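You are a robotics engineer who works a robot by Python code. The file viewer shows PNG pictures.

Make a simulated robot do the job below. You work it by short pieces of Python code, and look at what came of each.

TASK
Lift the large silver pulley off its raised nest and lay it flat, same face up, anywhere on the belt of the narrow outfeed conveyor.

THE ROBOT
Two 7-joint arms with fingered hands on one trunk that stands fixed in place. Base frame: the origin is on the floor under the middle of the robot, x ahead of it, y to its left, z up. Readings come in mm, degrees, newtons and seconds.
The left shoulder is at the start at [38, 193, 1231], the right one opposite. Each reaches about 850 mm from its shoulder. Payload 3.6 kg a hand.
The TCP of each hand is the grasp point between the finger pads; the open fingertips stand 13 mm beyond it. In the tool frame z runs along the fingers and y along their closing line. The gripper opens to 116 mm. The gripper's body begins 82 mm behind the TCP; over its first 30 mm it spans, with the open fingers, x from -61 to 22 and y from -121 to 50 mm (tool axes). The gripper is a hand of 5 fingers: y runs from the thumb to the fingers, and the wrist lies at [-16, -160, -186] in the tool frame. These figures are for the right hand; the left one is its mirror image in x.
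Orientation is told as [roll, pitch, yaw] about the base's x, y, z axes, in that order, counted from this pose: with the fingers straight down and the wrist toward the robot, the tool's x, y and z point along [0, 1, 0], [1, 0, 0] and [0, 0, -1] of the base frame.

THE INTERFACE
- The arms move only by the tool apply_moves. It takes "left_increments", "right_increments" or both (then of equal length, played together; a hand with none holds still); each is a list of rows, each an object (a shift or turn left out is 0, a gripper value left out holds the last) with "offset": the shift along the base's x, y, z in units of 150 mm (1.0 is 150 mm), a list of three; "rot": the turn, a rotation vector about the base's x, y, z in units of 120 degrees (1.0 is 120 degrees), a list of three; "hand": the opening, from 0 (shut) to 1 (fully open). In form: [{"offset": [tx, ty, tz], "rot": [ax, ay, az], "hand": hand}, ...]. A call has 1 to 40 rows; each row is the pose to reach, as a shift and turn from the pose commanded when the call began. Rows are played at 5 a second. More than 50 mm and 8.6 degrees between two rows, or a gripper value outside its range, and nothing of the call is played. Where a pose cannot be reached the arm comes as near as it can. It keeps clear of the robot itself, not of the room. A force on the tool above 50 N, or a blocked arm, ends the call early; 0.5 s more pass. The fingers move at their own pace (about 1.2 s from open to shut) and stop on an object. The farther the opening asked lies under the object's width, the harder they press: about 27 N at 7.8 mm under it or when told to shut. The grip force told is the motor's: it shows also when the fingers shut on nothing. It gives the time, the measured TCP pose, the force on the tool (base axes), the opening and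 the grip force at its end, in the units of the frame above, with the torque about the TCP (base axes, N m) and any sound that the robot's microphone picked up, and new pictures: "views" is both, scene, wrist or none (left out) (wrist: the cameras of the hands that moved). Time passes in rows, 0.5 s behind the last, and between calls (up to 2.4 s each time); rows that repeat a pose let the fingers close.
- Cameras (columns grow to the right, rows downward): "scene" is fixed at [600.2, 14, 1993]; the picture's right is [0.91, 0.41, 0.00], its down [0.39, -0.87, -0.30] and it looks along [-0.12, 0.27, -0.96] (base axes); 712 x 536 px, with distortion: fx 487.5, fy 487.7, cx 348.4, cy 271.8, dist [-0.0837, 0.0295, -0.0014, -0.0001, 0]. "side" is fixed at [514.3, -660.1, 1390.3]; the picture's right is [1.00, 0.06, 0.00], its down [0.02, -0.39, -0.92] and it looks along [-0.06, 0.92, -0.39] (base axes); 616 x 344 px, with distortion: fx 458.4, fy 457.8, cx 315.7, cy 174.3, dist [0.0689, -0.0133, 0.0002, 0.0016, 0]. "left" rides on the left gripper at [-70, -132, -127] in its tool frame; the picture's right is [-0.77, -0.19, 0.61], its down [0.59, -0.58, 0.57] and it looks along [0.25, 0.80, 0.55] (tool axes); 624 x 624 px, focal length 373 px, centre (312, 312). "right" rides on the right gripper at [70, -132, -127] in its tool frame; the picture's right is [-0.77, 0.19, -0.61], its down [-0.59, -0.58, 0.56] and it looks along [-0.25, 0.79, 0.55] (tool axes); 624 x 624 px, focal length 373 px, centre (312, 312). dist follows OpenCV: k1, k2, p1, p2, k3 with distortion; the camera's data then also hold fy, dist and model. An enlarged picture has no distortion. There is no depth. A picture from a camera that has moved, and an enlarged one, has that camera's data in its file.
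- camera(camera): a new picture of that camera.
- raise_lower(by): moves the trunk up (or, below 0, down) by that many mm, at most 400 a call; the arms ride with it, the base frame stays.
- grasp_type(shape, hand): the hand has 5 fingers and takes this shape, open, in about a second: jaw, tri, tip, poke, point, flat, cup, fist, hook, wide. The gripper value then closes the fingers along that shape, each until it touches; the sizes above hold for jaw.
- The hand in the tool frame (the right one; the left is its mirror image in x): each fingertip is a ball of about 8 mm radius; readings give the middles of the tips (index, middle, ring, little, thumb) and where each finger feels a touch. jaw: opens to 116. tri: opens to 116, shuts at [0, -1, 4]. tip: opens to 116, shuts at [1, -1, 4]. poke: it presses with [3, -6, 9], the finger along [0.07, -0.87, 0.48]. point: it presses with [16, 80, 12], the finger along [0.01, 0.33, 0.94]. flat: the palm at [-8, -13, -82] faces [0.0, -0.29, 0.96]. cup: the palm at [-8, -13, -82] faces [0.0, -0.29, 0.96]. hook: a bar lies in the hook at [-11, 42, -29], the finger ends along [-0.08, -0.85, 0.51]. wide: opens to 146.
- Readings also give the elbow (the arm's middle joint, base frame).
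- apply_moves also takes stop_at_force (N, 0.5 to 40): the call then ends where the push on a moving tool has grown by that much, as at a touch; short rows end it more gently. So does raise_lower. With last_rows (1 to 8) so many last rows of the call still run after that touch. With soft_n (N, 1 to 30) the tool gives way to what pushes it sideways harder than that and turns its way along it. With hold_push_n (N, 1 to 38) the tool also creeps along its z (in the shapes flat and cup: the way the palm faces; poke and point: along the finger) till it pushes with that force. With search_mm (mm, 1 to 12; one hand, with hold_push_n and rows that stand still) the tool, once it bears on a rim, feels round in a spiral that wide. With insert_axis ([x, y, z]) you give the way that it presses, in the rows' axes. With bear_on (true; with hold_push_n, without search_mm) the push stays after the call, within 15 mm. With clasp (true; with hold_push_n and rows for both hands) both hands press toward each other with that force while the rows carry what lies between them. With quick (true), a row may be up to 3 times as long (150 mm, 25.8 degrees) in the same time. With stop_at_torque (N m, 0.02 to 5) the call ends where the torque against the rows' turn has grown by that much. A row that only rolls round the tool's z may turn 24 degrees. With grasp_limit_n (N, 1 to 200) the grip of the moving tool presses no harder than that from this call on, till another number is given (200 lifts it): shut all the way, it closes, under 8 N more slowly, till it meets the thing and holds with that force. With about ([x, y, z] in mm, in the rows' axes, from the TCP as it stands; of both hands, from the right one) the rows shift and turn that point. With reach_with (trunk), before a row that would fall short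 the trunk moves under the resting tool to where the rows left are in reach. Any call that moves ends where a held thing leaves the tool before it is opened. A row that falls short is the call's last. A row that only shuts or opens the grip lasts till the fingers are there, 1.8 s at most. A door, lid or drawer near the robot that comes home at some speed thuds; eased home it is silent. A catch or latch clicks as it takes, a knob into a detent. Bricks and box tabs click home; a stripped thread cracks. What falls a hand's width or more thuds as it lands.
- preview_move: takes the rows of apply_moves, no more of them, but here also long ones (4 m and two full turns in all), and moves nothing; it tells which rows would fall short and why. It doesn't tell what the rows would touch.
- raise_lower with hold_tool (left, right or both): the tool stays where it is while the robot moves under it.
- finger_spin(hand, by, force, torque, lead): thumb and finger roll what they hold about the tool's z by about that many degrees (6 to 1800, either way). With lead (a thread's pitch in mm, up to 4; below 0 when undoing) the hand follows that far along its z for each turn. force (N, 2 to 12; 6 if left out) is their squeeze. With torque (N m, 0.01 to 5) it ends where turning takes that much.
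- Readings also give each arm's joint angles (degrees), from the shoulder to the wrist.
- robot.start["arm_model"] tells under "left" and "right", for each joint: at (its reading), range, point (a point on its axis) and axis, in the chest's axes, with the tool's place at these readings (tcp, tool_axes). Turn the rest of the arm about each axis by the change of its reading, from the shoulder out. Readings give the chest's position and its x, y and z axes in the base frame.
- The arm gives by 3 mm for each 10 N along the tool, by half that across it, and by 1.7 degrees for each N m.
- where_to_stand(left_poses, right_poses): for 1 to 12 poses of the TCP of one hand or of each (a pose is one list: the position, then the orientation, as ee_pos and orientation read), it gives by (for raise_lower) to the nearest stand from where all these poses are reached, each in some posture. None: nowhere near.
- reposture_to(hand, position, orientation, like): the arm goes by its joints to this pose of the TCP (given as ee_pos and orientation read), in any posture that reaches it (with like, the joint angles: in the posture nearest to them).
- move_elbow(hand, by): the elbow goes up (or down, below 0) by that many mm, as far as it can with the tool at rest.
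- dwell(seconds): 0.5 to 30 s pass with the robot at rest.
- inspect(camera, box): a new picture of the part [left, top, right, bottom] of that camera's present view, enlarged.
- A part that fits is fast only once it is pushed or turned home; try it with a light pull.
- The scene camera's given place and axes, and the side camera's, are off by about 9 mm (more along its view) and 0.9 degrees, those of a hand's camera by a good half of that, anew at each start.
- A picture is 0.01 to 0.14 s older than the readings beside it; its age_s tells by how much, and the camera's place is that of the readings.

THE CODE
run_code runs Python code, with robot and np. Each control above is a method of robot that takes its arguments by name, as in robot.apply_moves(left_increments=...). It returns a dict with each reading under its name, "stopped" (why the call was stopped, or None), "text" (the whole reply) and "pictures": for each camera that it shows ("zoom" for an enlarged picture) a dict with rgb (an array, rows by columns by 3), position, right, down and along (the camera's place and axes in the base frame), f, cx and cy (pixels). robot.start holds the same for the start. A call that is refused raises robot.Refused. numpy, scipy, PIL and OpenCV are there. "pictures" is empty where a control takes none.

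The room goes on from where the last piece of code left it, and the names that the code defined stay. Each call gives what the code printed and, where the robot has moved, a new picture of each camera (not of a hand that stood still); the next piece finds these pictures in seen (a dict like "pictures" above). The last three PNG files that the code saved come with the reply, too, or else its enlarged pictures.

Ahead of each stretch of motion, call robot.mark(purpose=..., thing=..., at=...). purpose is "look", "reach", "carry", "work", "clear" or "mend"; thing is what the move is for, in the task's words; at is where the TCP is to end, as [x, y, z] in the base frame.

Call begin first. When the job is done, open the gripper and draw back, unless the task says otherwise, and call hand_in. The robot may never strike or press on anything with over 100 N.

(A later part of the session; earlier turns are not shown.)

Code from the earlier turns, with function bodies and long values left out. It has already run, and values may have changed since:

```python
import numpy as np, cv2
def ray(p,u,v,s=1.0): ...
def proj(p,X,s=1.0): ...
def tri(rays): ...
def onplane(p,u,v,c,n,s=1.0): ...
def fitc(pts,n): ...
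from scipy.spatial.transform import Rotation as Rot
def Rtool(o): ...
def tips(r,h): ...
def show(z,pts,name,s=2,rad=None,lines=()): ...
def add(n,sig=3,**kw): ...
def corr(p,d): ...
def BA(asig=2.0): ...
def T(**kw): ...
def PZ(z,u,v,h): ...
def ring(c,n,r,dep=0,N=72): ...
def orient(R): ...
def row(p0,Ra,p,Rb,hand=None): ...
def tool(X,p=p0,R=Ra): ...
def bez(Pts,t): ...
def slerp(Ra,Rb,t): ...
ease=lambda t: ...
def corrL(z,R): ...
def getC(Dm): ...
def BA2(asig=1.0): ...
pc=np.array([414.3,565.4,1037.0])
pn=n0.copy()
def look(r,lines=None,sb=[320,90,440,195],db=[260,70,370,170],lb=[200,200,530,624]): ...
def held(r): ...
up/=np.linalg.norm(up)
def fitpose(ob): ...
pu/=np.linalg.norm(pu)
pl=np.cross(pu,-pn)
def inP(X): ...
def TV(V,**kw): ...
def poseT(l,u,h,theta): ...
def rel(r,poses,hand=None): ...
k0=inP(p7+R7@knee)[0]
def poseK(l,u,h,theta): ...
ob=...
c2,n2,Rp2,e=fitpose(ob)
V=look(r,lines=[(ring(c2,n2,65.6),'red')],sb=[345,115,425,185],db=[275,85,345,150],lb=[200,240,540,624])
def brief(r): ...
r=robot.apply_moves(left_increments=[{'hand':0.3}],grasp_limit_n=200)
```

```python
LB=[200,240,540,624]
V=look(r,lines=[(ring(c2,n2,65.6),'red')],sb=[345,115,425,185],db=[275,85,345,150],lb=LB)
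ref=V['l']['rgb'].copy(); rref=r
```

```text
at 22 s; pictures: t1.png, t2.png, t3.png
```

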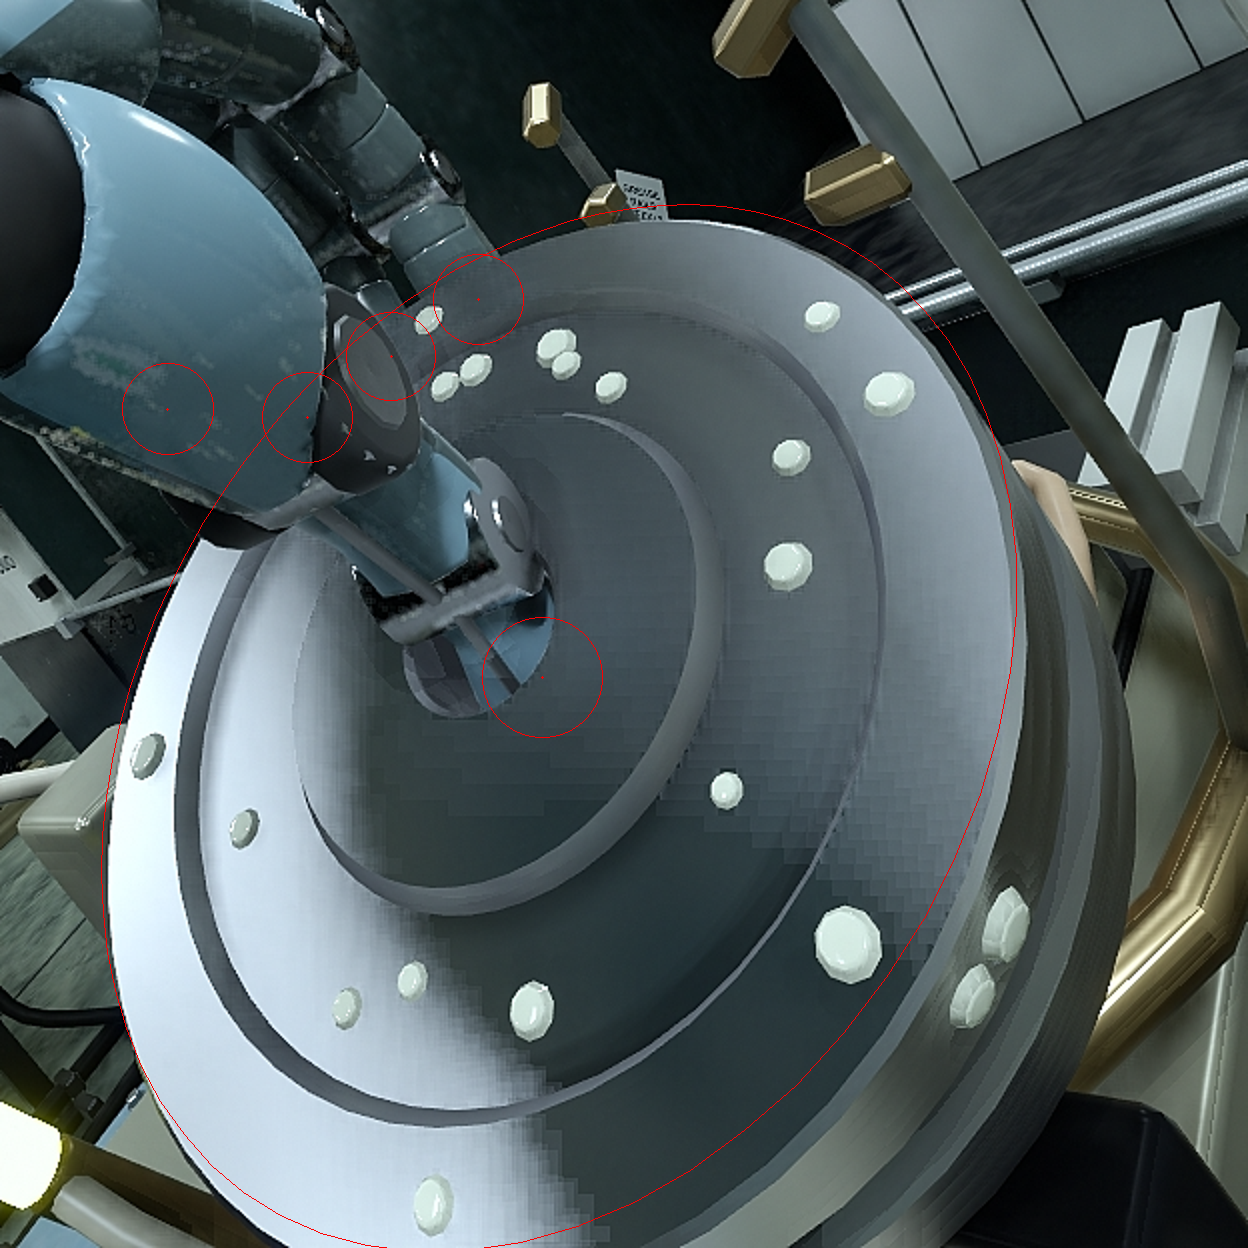

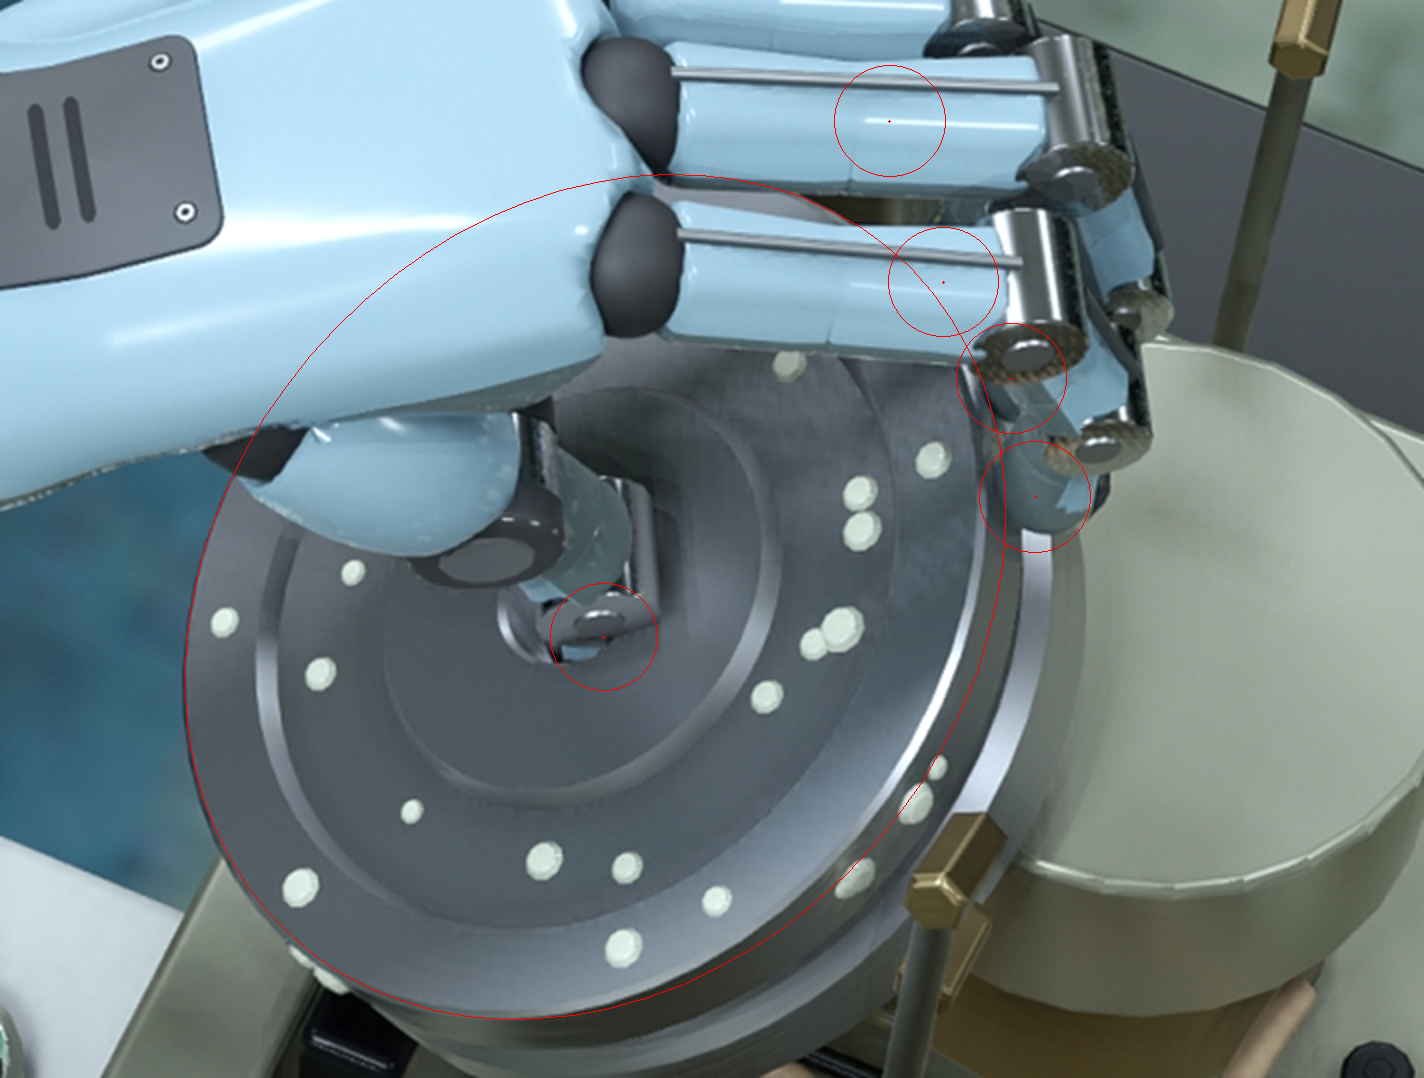

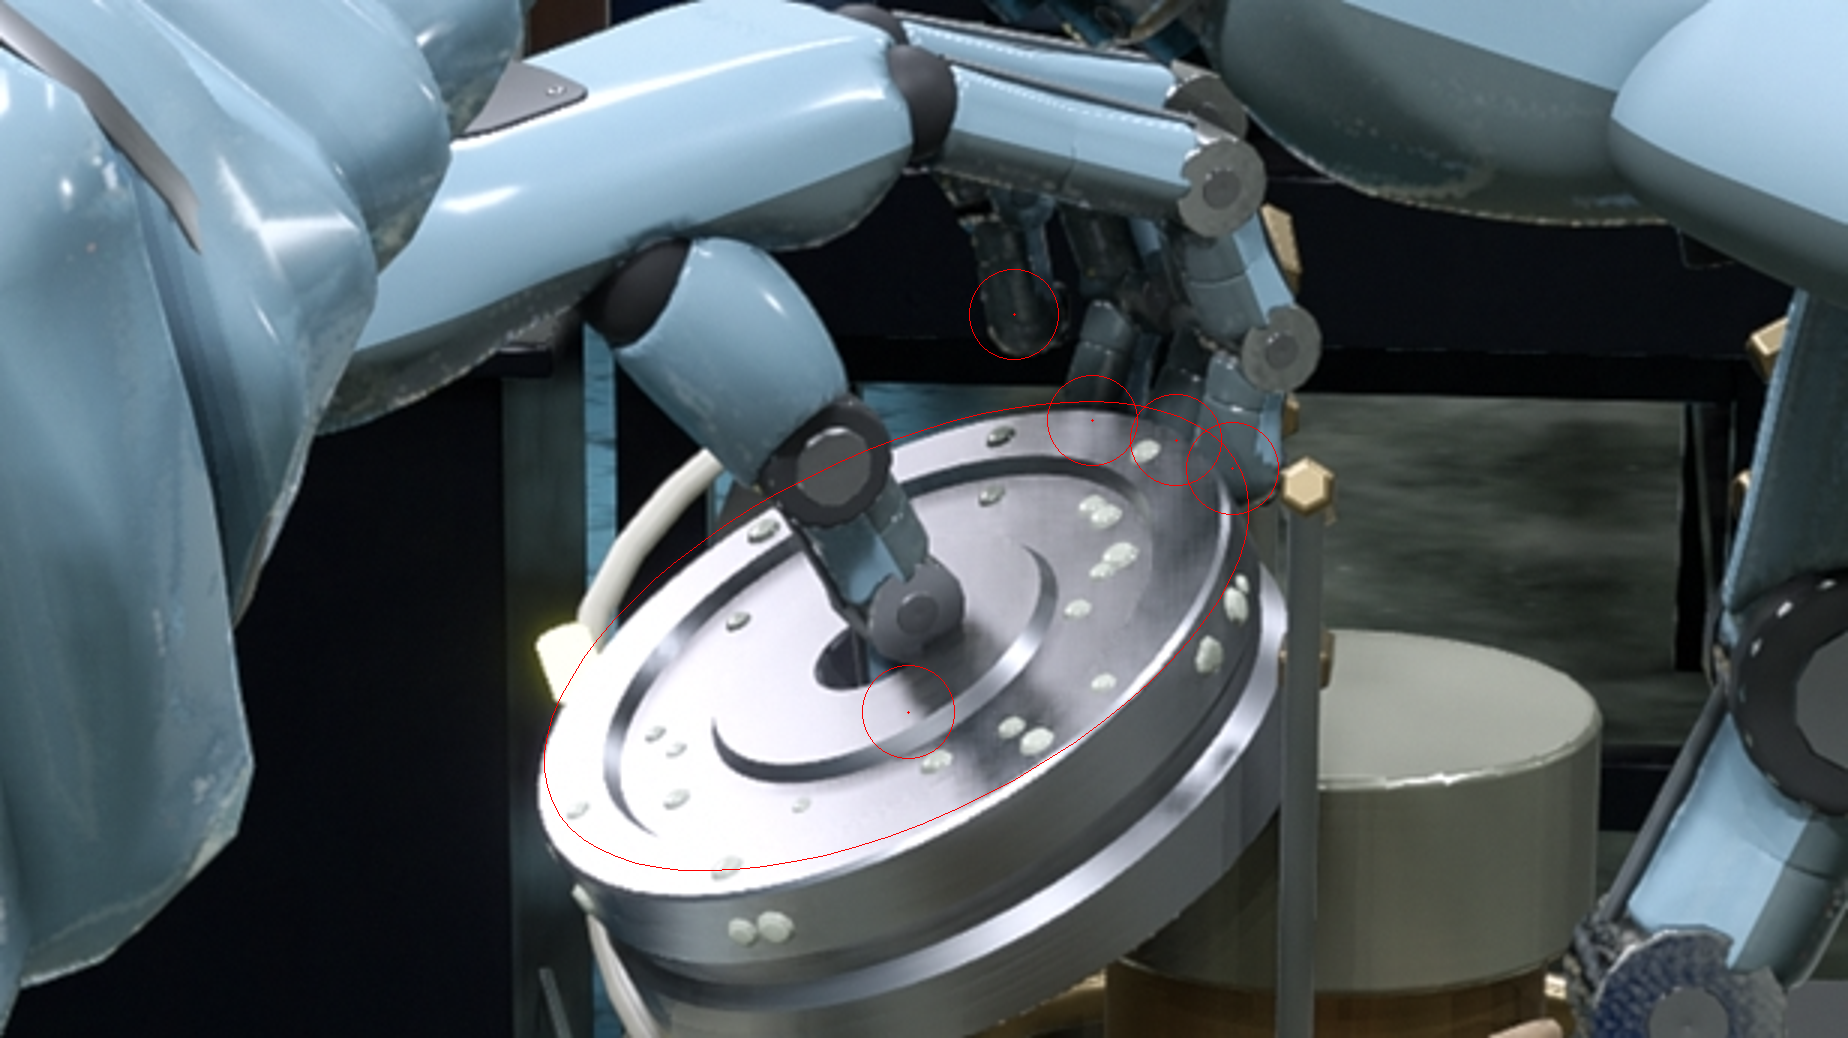

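```python
robot.mark(purpose='carry',thing='large silver pulley',at=[510,290,930])
r=robot.apply_moves(left_increments=[{'offset':(up*s_/150).tolist(),'hand':0.0} for s_ in (1.5,4,8,11,13)]); brief(r)
V=look(r,lines=[(ring(c2,n2,65.6),'red')],sb=[345,115,425,185],db=[275,85,345,150],lb=LB)
```

```text
{'ee_pos': [441.2, 584.0, 1052.8], 'orientation': [-0.3, -29.4, 33.5], 'ft_force': [-0.8, -0.9, -11.5], 'ft_torque': [0.05, -0.14, -0.04], 'grip_width': 53.9, 'finger_force': 26.9, 'fingertips': [[-8.0, 34.2, 4.5], [9.9, 34.6, 4.4], [28.0, 29.8, 0.8], [44.1, 32.7, -17.7], [-0.7, -35.3, 4.5]], 'touch': [[-7.8, 29.0, 4.4], [9.4, 29.4, 5.1], [24.9, 23.9, 0.9], None, [-1.8, -27.7, -3.3]], 'joint angles': [-2.8, 29.6, 43.5, 119.1, 21.4, -53.6, 10.4], 'elbow': [27.5, 362.9, 969.0]} None 23.8
at 24 s; pictures: scene, left, side, t1.png, t2.png, t3.png
```

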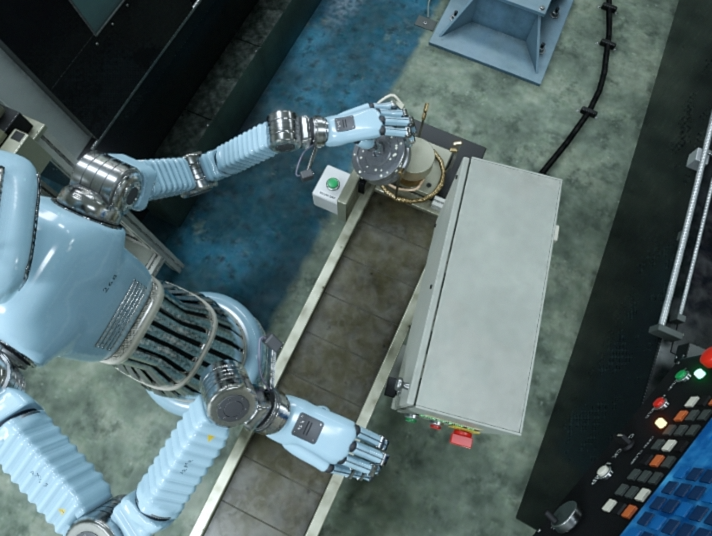

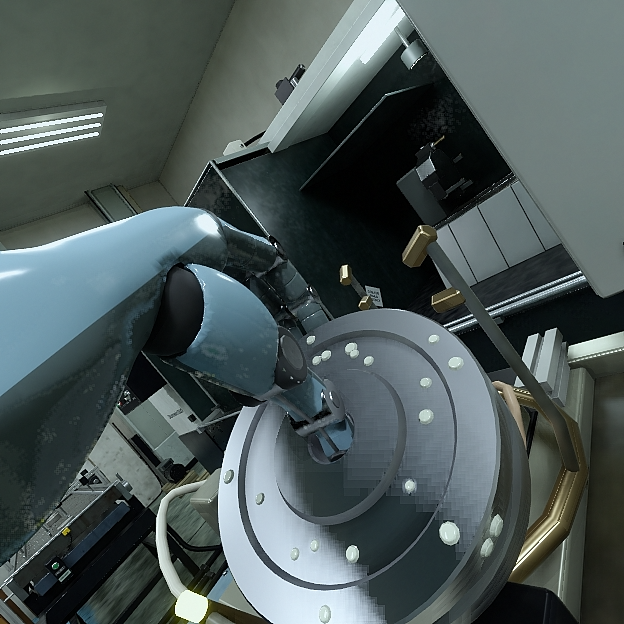

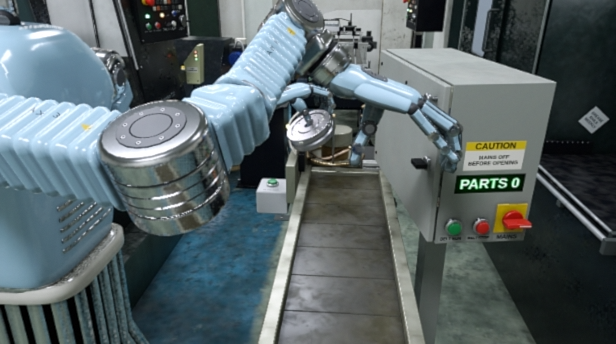

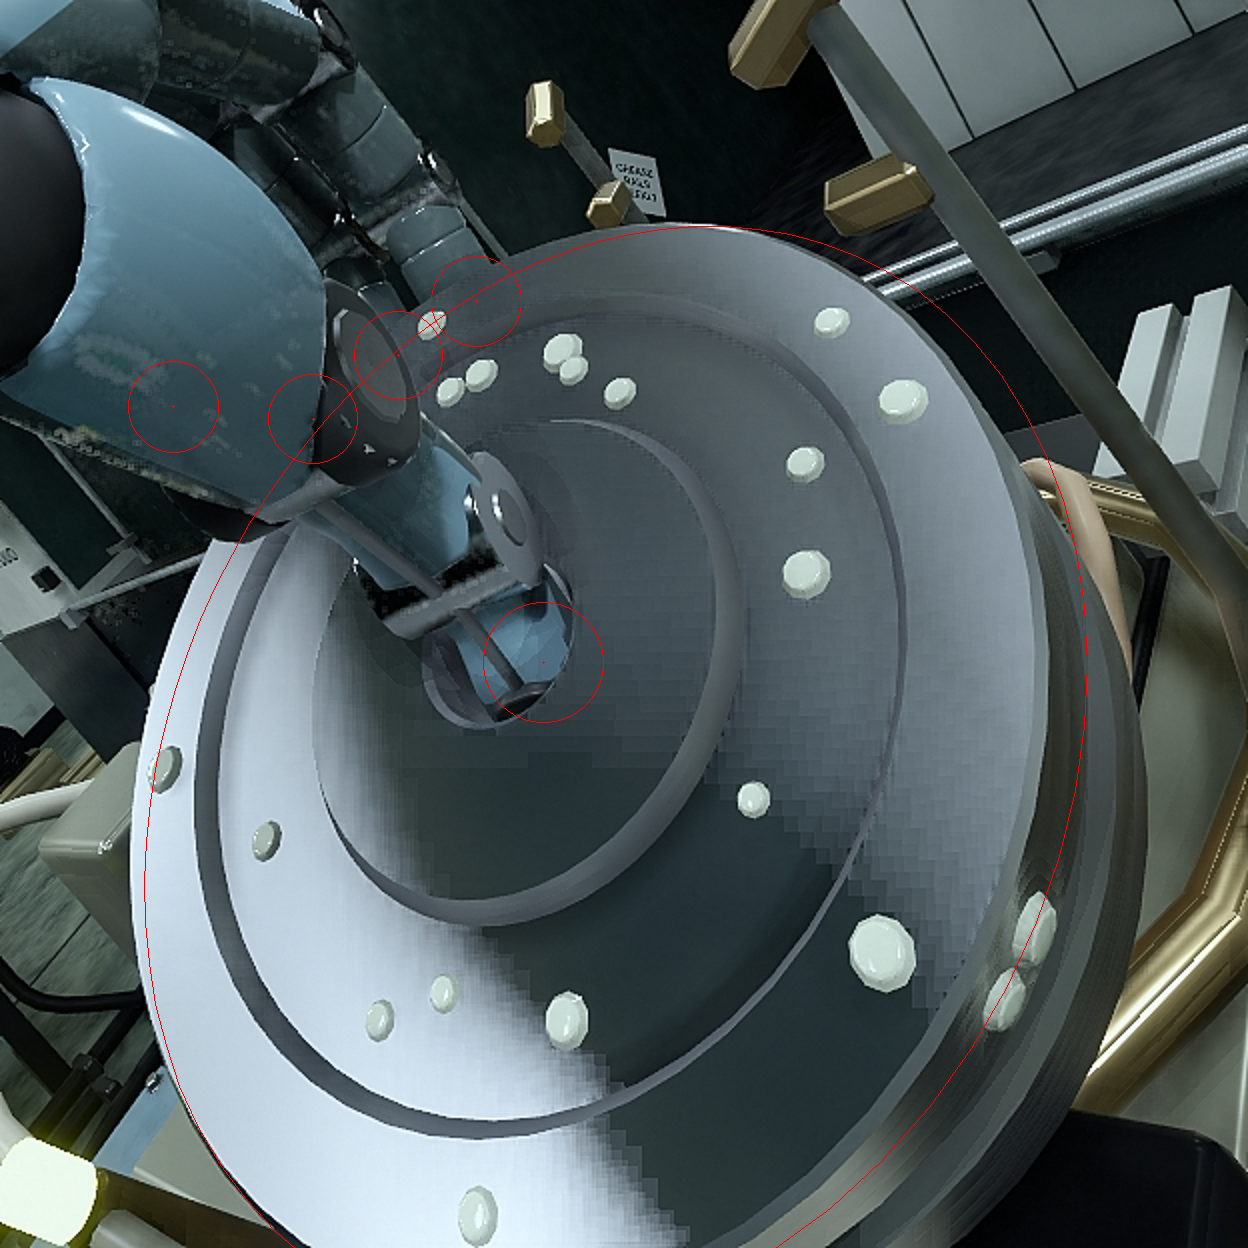

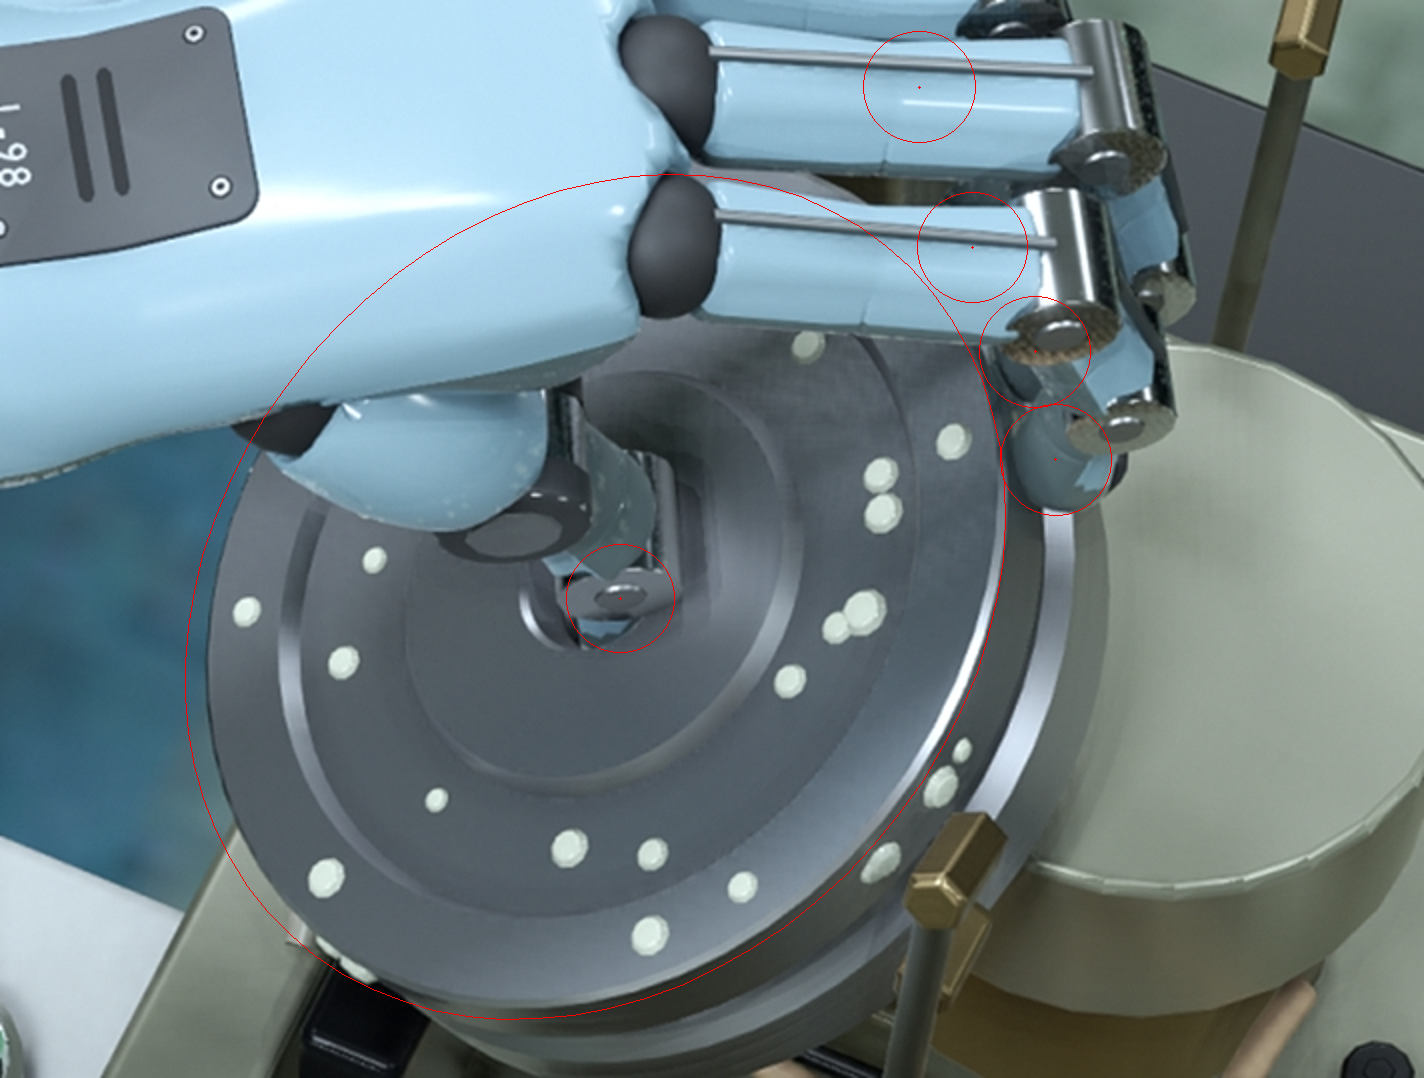

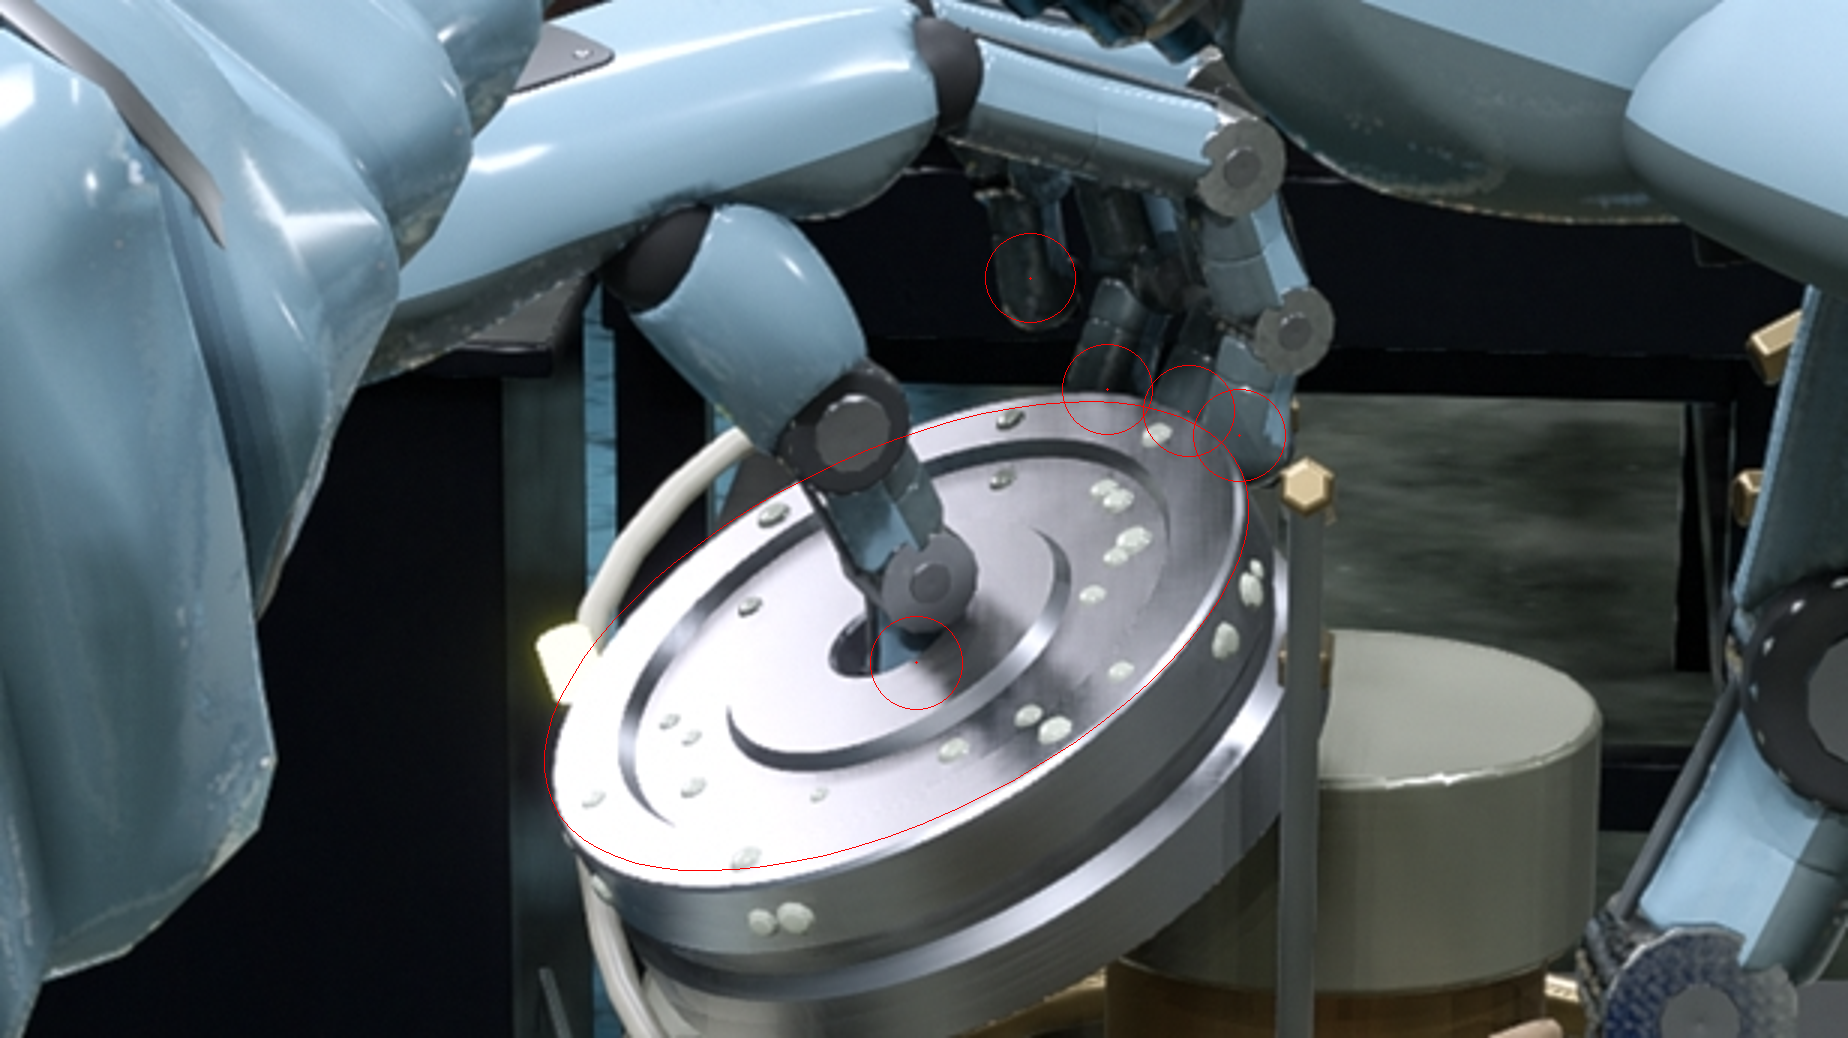

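```python
ob=[(V['s'],2,dict(A=(246,611),B=(326,877),C=(649,935),D=(742,887),K=(569,848),L=(652,854),M=(790,681),N=(836,627),O=(865,611),P=(883,512),Q=(881,474),J=(436,800),I=(343,662),H=(374,559),E=(953,441))),
    (V['l'],2,dict(B=(882,953),C=(903,401),D=(831,321),E=(432,324),J=(753,799),K=(806,573),L=(805,464),M=(620,392),N=(573,370),O=(562,352),P=(481,374),Q=(451,392),I=(567,1020),H=(443,993),G=(379,1020),A=(478,1215))),
    (V['d'],3,dict(E=(1156,433),F=(1009,418),B=(746,859),C=(1054,729),D=(1121,670),M=(1092,595),A=(593,798),I=(693,787)))]
c3,n3,Rp3,e=fitpose(ob); print(c3,n3,np.degrees(np.arccos(n3[2])),Rot.from_matrix(Rp3).as_rotvec(degrees=True),e)
Bs=Rp3@np.c_[pl,pu,pn]
print(((tips(r,'left')-c3)@Bs).round(1))
p8=np.array(r['left_ee_pos']);R8=Rtool(r['left_orientation'])
print('axis in tool',n3@R8,'centre',(c3-p8)@R8)
X,e=TV(V,l=(508,516),s=(620,597),d=(931,581)); print('IP',tool(X,p8,R8),((X-c3)@Bs).round(1),np.round(e,1))
for nm,c_,n_ in (('rest',pc,pn),('now',c3,n3)):
    rg_=ring(c_,n_,65.6,39,360); m=(rg_[:,0]>392)&(rg_[:,0]<408)&(rg_[:,1]<565)
    ne=ring(np.array([488.6,609,1012.5]),np.array([0,0,1.]),47.5,0,360)
    print(nm,'lowest',rg_[rg_[:,2].argmin()].round(1),'over block',rg_[m][:,2].min().round(1),'nest gap',(-(ne-c_)@n_).min().round(1))
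```

```text
[ 414.13455899  564.41395888 1040.20089342] [-0.40183021 -0.28589195  0.86994154] 29.548153670555397 [-0.8129188   0.50111089  2.662243  ] 5.697410139658651
[[ -9.8  69.1  -9.9]
 [  8.1  70.3 -10.2]
 [ 26.5  66.2  -7. ]
 [ 42.8  69.9  11.1]
 [  0.5  -0.   -9.9]]
axis in tool [-0.02185128 -0.00234182 -0.99975849] centre [ -1.42241012 -35.2658462   -5.4023543 ]
IP [-11.3 -28.4 -13.4] [-10.    6.4   8.2] [1.6 0.3 1.4]
rest lowest [383.5 545.2 970.2] over block 970.9 nest gap 40.6
now lowest [383.3 542.5 973.9] over block 974.6 nest gap 43.3
at 24 s; pictures: none, as the robot has not moved
```

```python
prev=V['l']['rgb'].copy()
def drops(img,guess):
    g=img.astype(float); out={}
    for k,(u,v) in guess.items():
        out[k]=(u,v)
    return out
def track(a,b,pts,h=16,sr=22):
    a=cv2.cvtColor(a,cv2.COLOR_RGB2GRAY);b=cv2.cvtColor(b,cv2.COLOR_RGB2GRAY);o={}
    for k,(u,v) in pts.items():
        u2,v2=int(u/2),int(v/2)
        if min(u2,v2)<h+sr or max(u2,v2)>623-h-sr: continue
        m=cv2.matchTemplate(b[v2-h-sr:v2+h+sr+1,u2-h-sr:u2+h+sr+1],a[v2-h:v2+h+1,u2-h:u2+h+1],cv2.TM_CCOEFF_NORMED)
        m=cv2.resize(m,None,fx=8,fy=8,interpolation=cv2.INTER_CUBIC); _,mx,_,(x,y)=cv2.minMaxLoc(m)
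        o[k]=(round(2*((x+.5)/8-.5-sr),1),round(2*((y+.5)/8-.5-sr),1),round(mx,2))
    return o
r=robot.dwell(seconds=1.0); brief(r)
V=look(r,lines=[(ring(c3,n3,65.6),'red')],sb=[345,115,425,185],db=[275,85,345,165],lb=LB)
print(track(prev,V['l']['rgb'],ob[1][2]))
```

```text
{'ee_pos': [441.4, 585.2, 1054.2], 'orientation': [-0.2, -29.6, 33.5], 'ft_force': [-1.0, -0.7, -11.7], 'mean force': [-0.99, -0.62, -11.79], 'ft_torque': [0.01, -0.01, 0.0], 'grip_width': 53.9, 'finger_force': 26.5, 'fingertips': [[-7.6, 34.9, 5.2], [9.9, 34.6, 4.4], [28.1, 28.7, 0.5], [44.1, 32.7, -17.7], [0.4, -35.9, 4.8]], 'touch': [[-7.2, 29.7, 4.9], [8.6, 27.5, 4.6], [25.4, 24.4, -0.4], None, [-1.4, -26.5, -1.7]], 'joint angles': [-2.7, 29.8, 43.6, 119.2, 21.4, -53.9, 10.5], 'elbow': [29.0, 362.3, 966.8]} None 24.8
{'B': (11.9, 18.4, 0.98), 'C': (5.9, 13.1, 0.98), 'D': (4.9, 10.4, 0.97), 'E': (2.6, 5.6, 0.97), 'J': (10.4, 15.4, 0.98), 'K': (7.6, 13.6, 0.98), 'L': (6.1, 11.9, 0.99), 'M': (4.6, 8.6, 0.98), 'N': (3.9, 7.4, 0.98), 'O': (3.9, 7.1, 0.98), 'P': (4.1, 6.1, 0.98), 'Q': (4.1, 6.1, 0.97), 'I': (14.1, 13.9, 0.77), 'H': (-30.6, -29.1, 0.8), 'G': (15.4, 12.1, 0.92)}
at 25 s; pictures: scene, side, t1.png, t2.png, t3.png
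```

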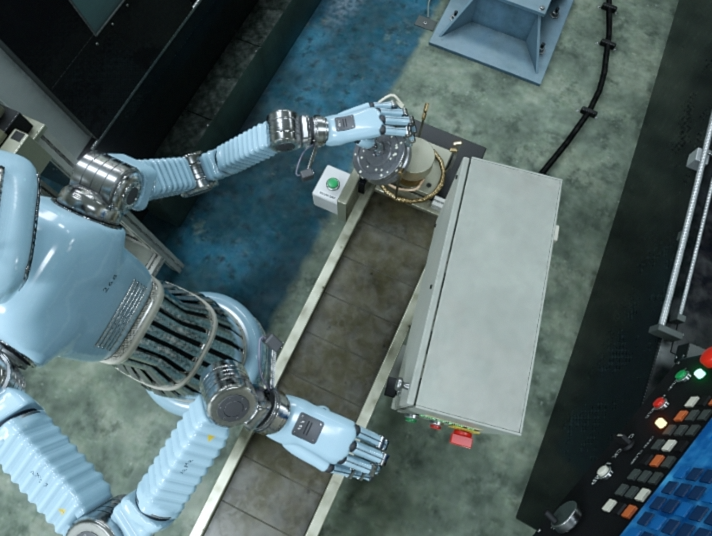

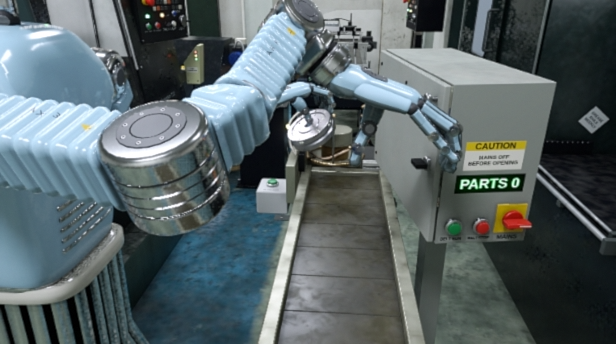

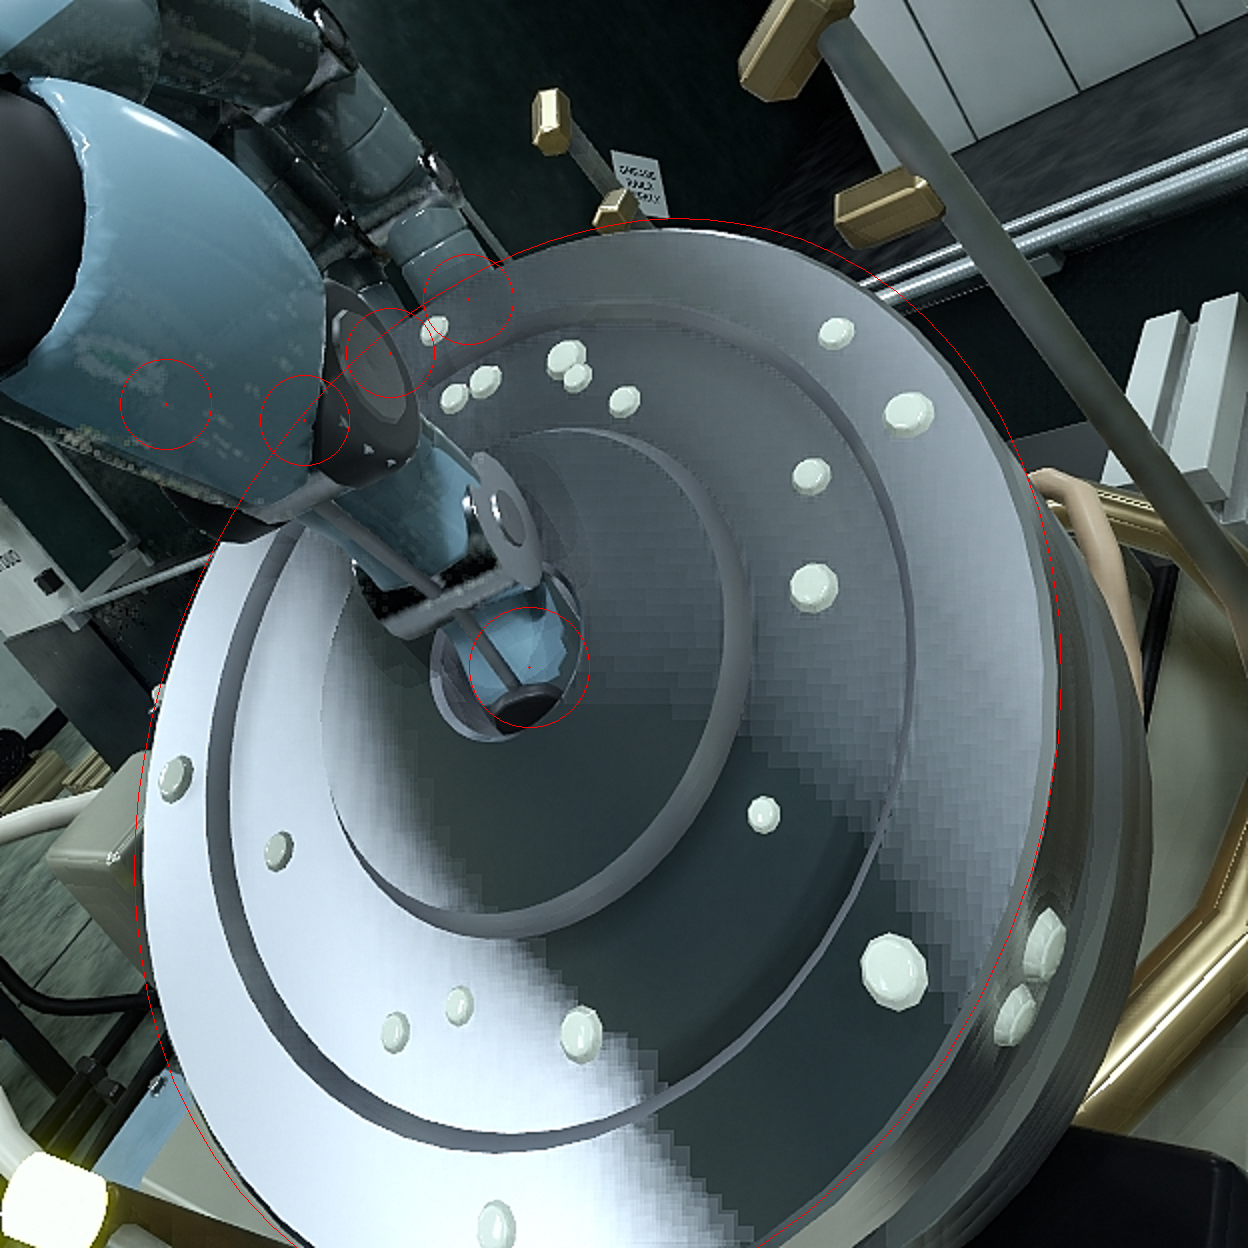

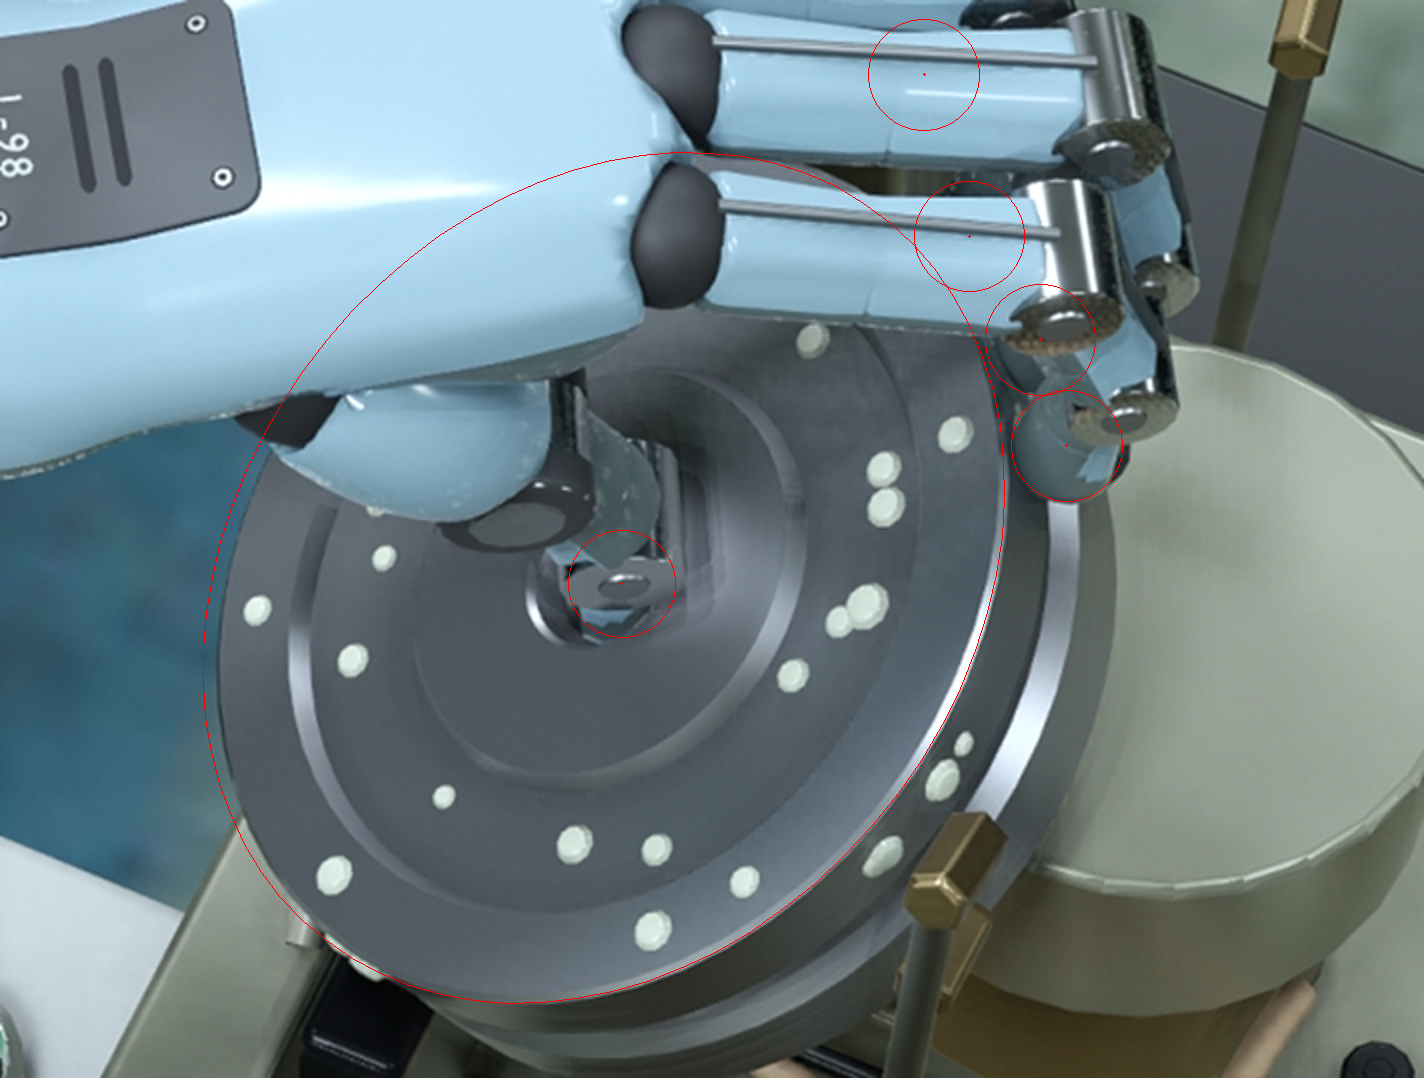

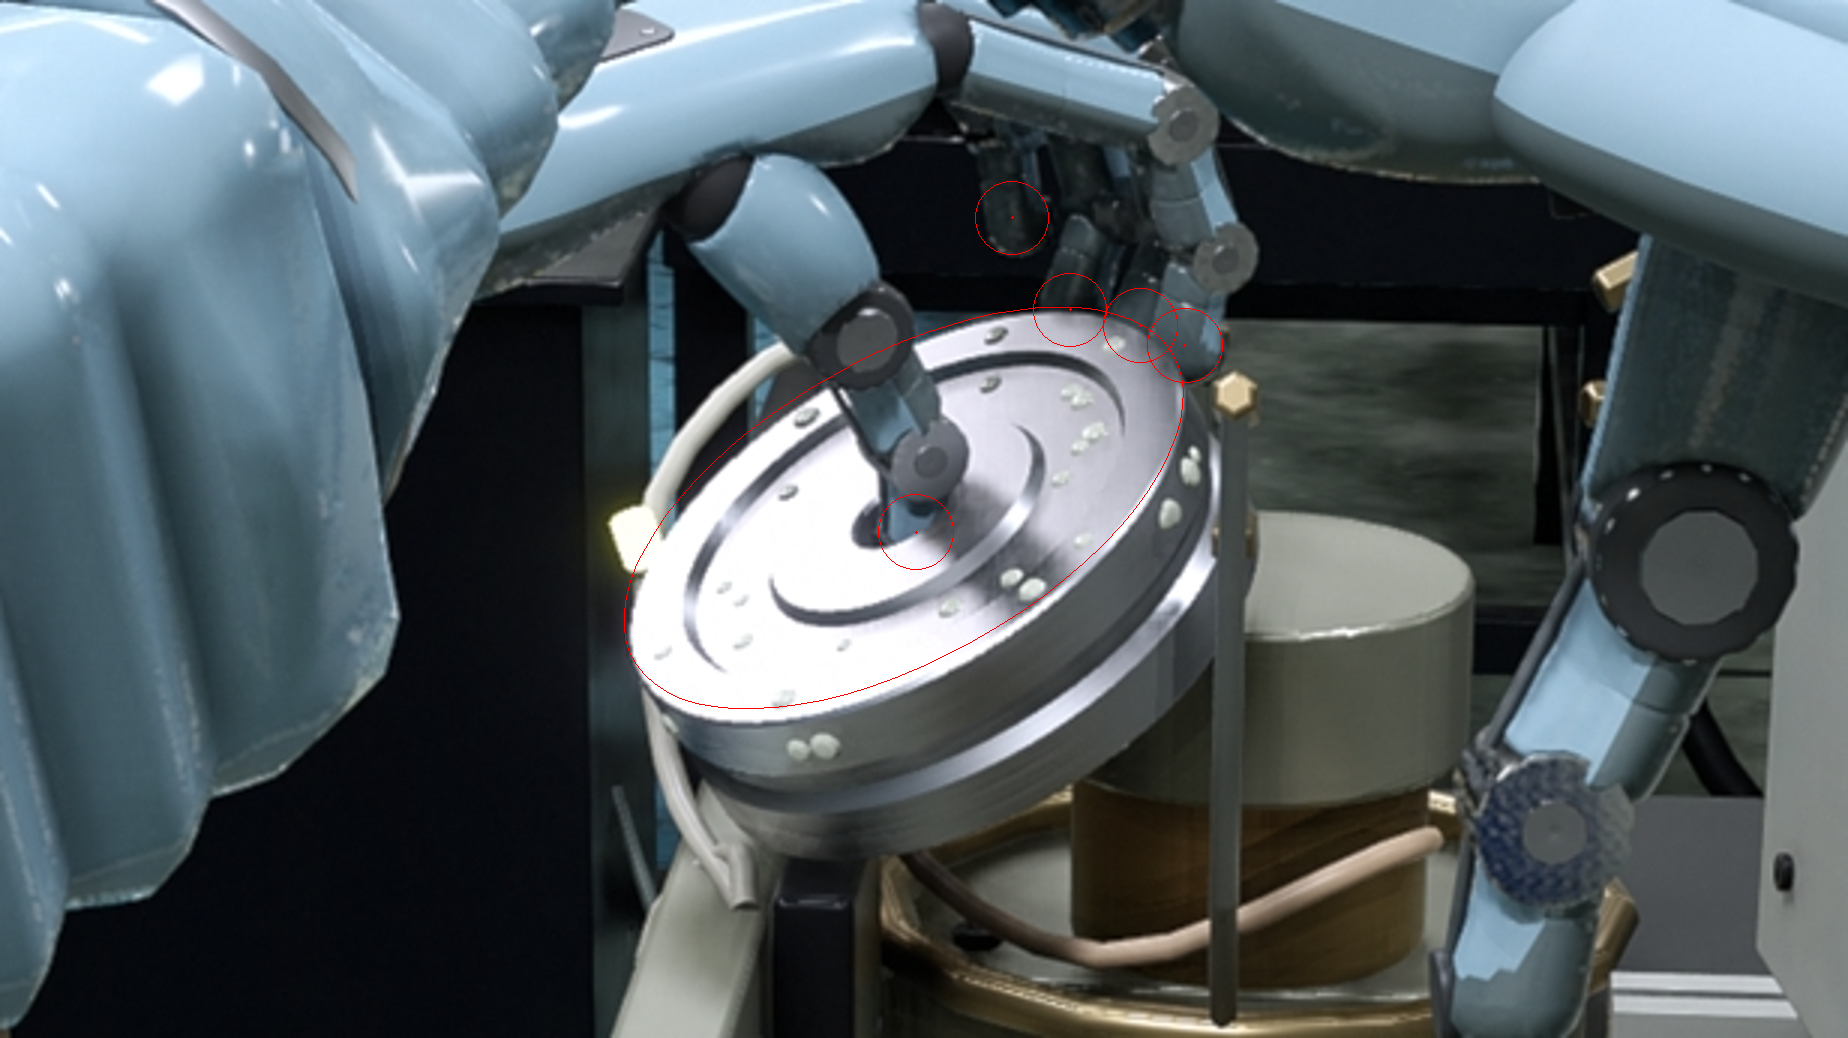

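```python
cp,cR=poseK(k0[0],k0[1]-0.4,3,1); cp=cp+13*up
print(cp,r['left_ee_pos'])
rows=[row(cp,cR,cp-4*up,cR),row(cp,cR,cp-7*up,cR),row(cp,cR,cp-7*up,cR,0.545)]
tg=[poseK(1.3,2.2,h,t) for h,t in [(8,-4),(6.5,-10),(5,-14),(4,-15)]]
rows+=[row(cp,cR,*t_) for t_ in tg]
robot.mark(purpose='mend',thing='large silver pulley',at=tg[-1][0].round().tolist())
r=robot.apply_moves(left_increments=rows); brief(r)
cp,cR=tg[-1]
print(inP(tips(r,'left')))
V=look(r,sb=[345,115,425,185],db=[275,85,345,165],lb=LB)
```

```text
[ 440.57212728  583.7079252  1058.08036168] [441.4, 585.2, 1054.2]
{'ee_pos': [440.8, 583.8, 1058.9], 'orientation': [0.1, -45.8, 33.4], 'ft_force': [-0.3, -1.2, 2.6], 'ft_torque': [-0.06, 0.04, -0.02], 'grip_width': 65.3, 'finger_force': 0.1, 'fingertips': [[-8.0, 38.8, 4.4], [10.1, 37.9, 5.1], [28.2, 34.2, -0.4], [44.1, 38.1, -16.5], [-0.2, -42.2, 5.1]], 'touch': [None, None, None, None, [-1.4, -43.2, 0.4]], 'joint angles': [-5.9, 20.7, 42.5, 116.7, 18.3, -27.9, 6.2], 'elbow': [8.2, 320.8, 947.9]} None 27.2
[[ -7.3  77.5   8.6]
 [ 10.8  76.8   7.7]
 [ 28.9  71.8  12. ]
 [ 44.8  71.3  28.6]
 [  0.6  -0.4 -13.6]]
at 27 s; pictures: scene, left, side, t1.png, t2.png, t3.png
```

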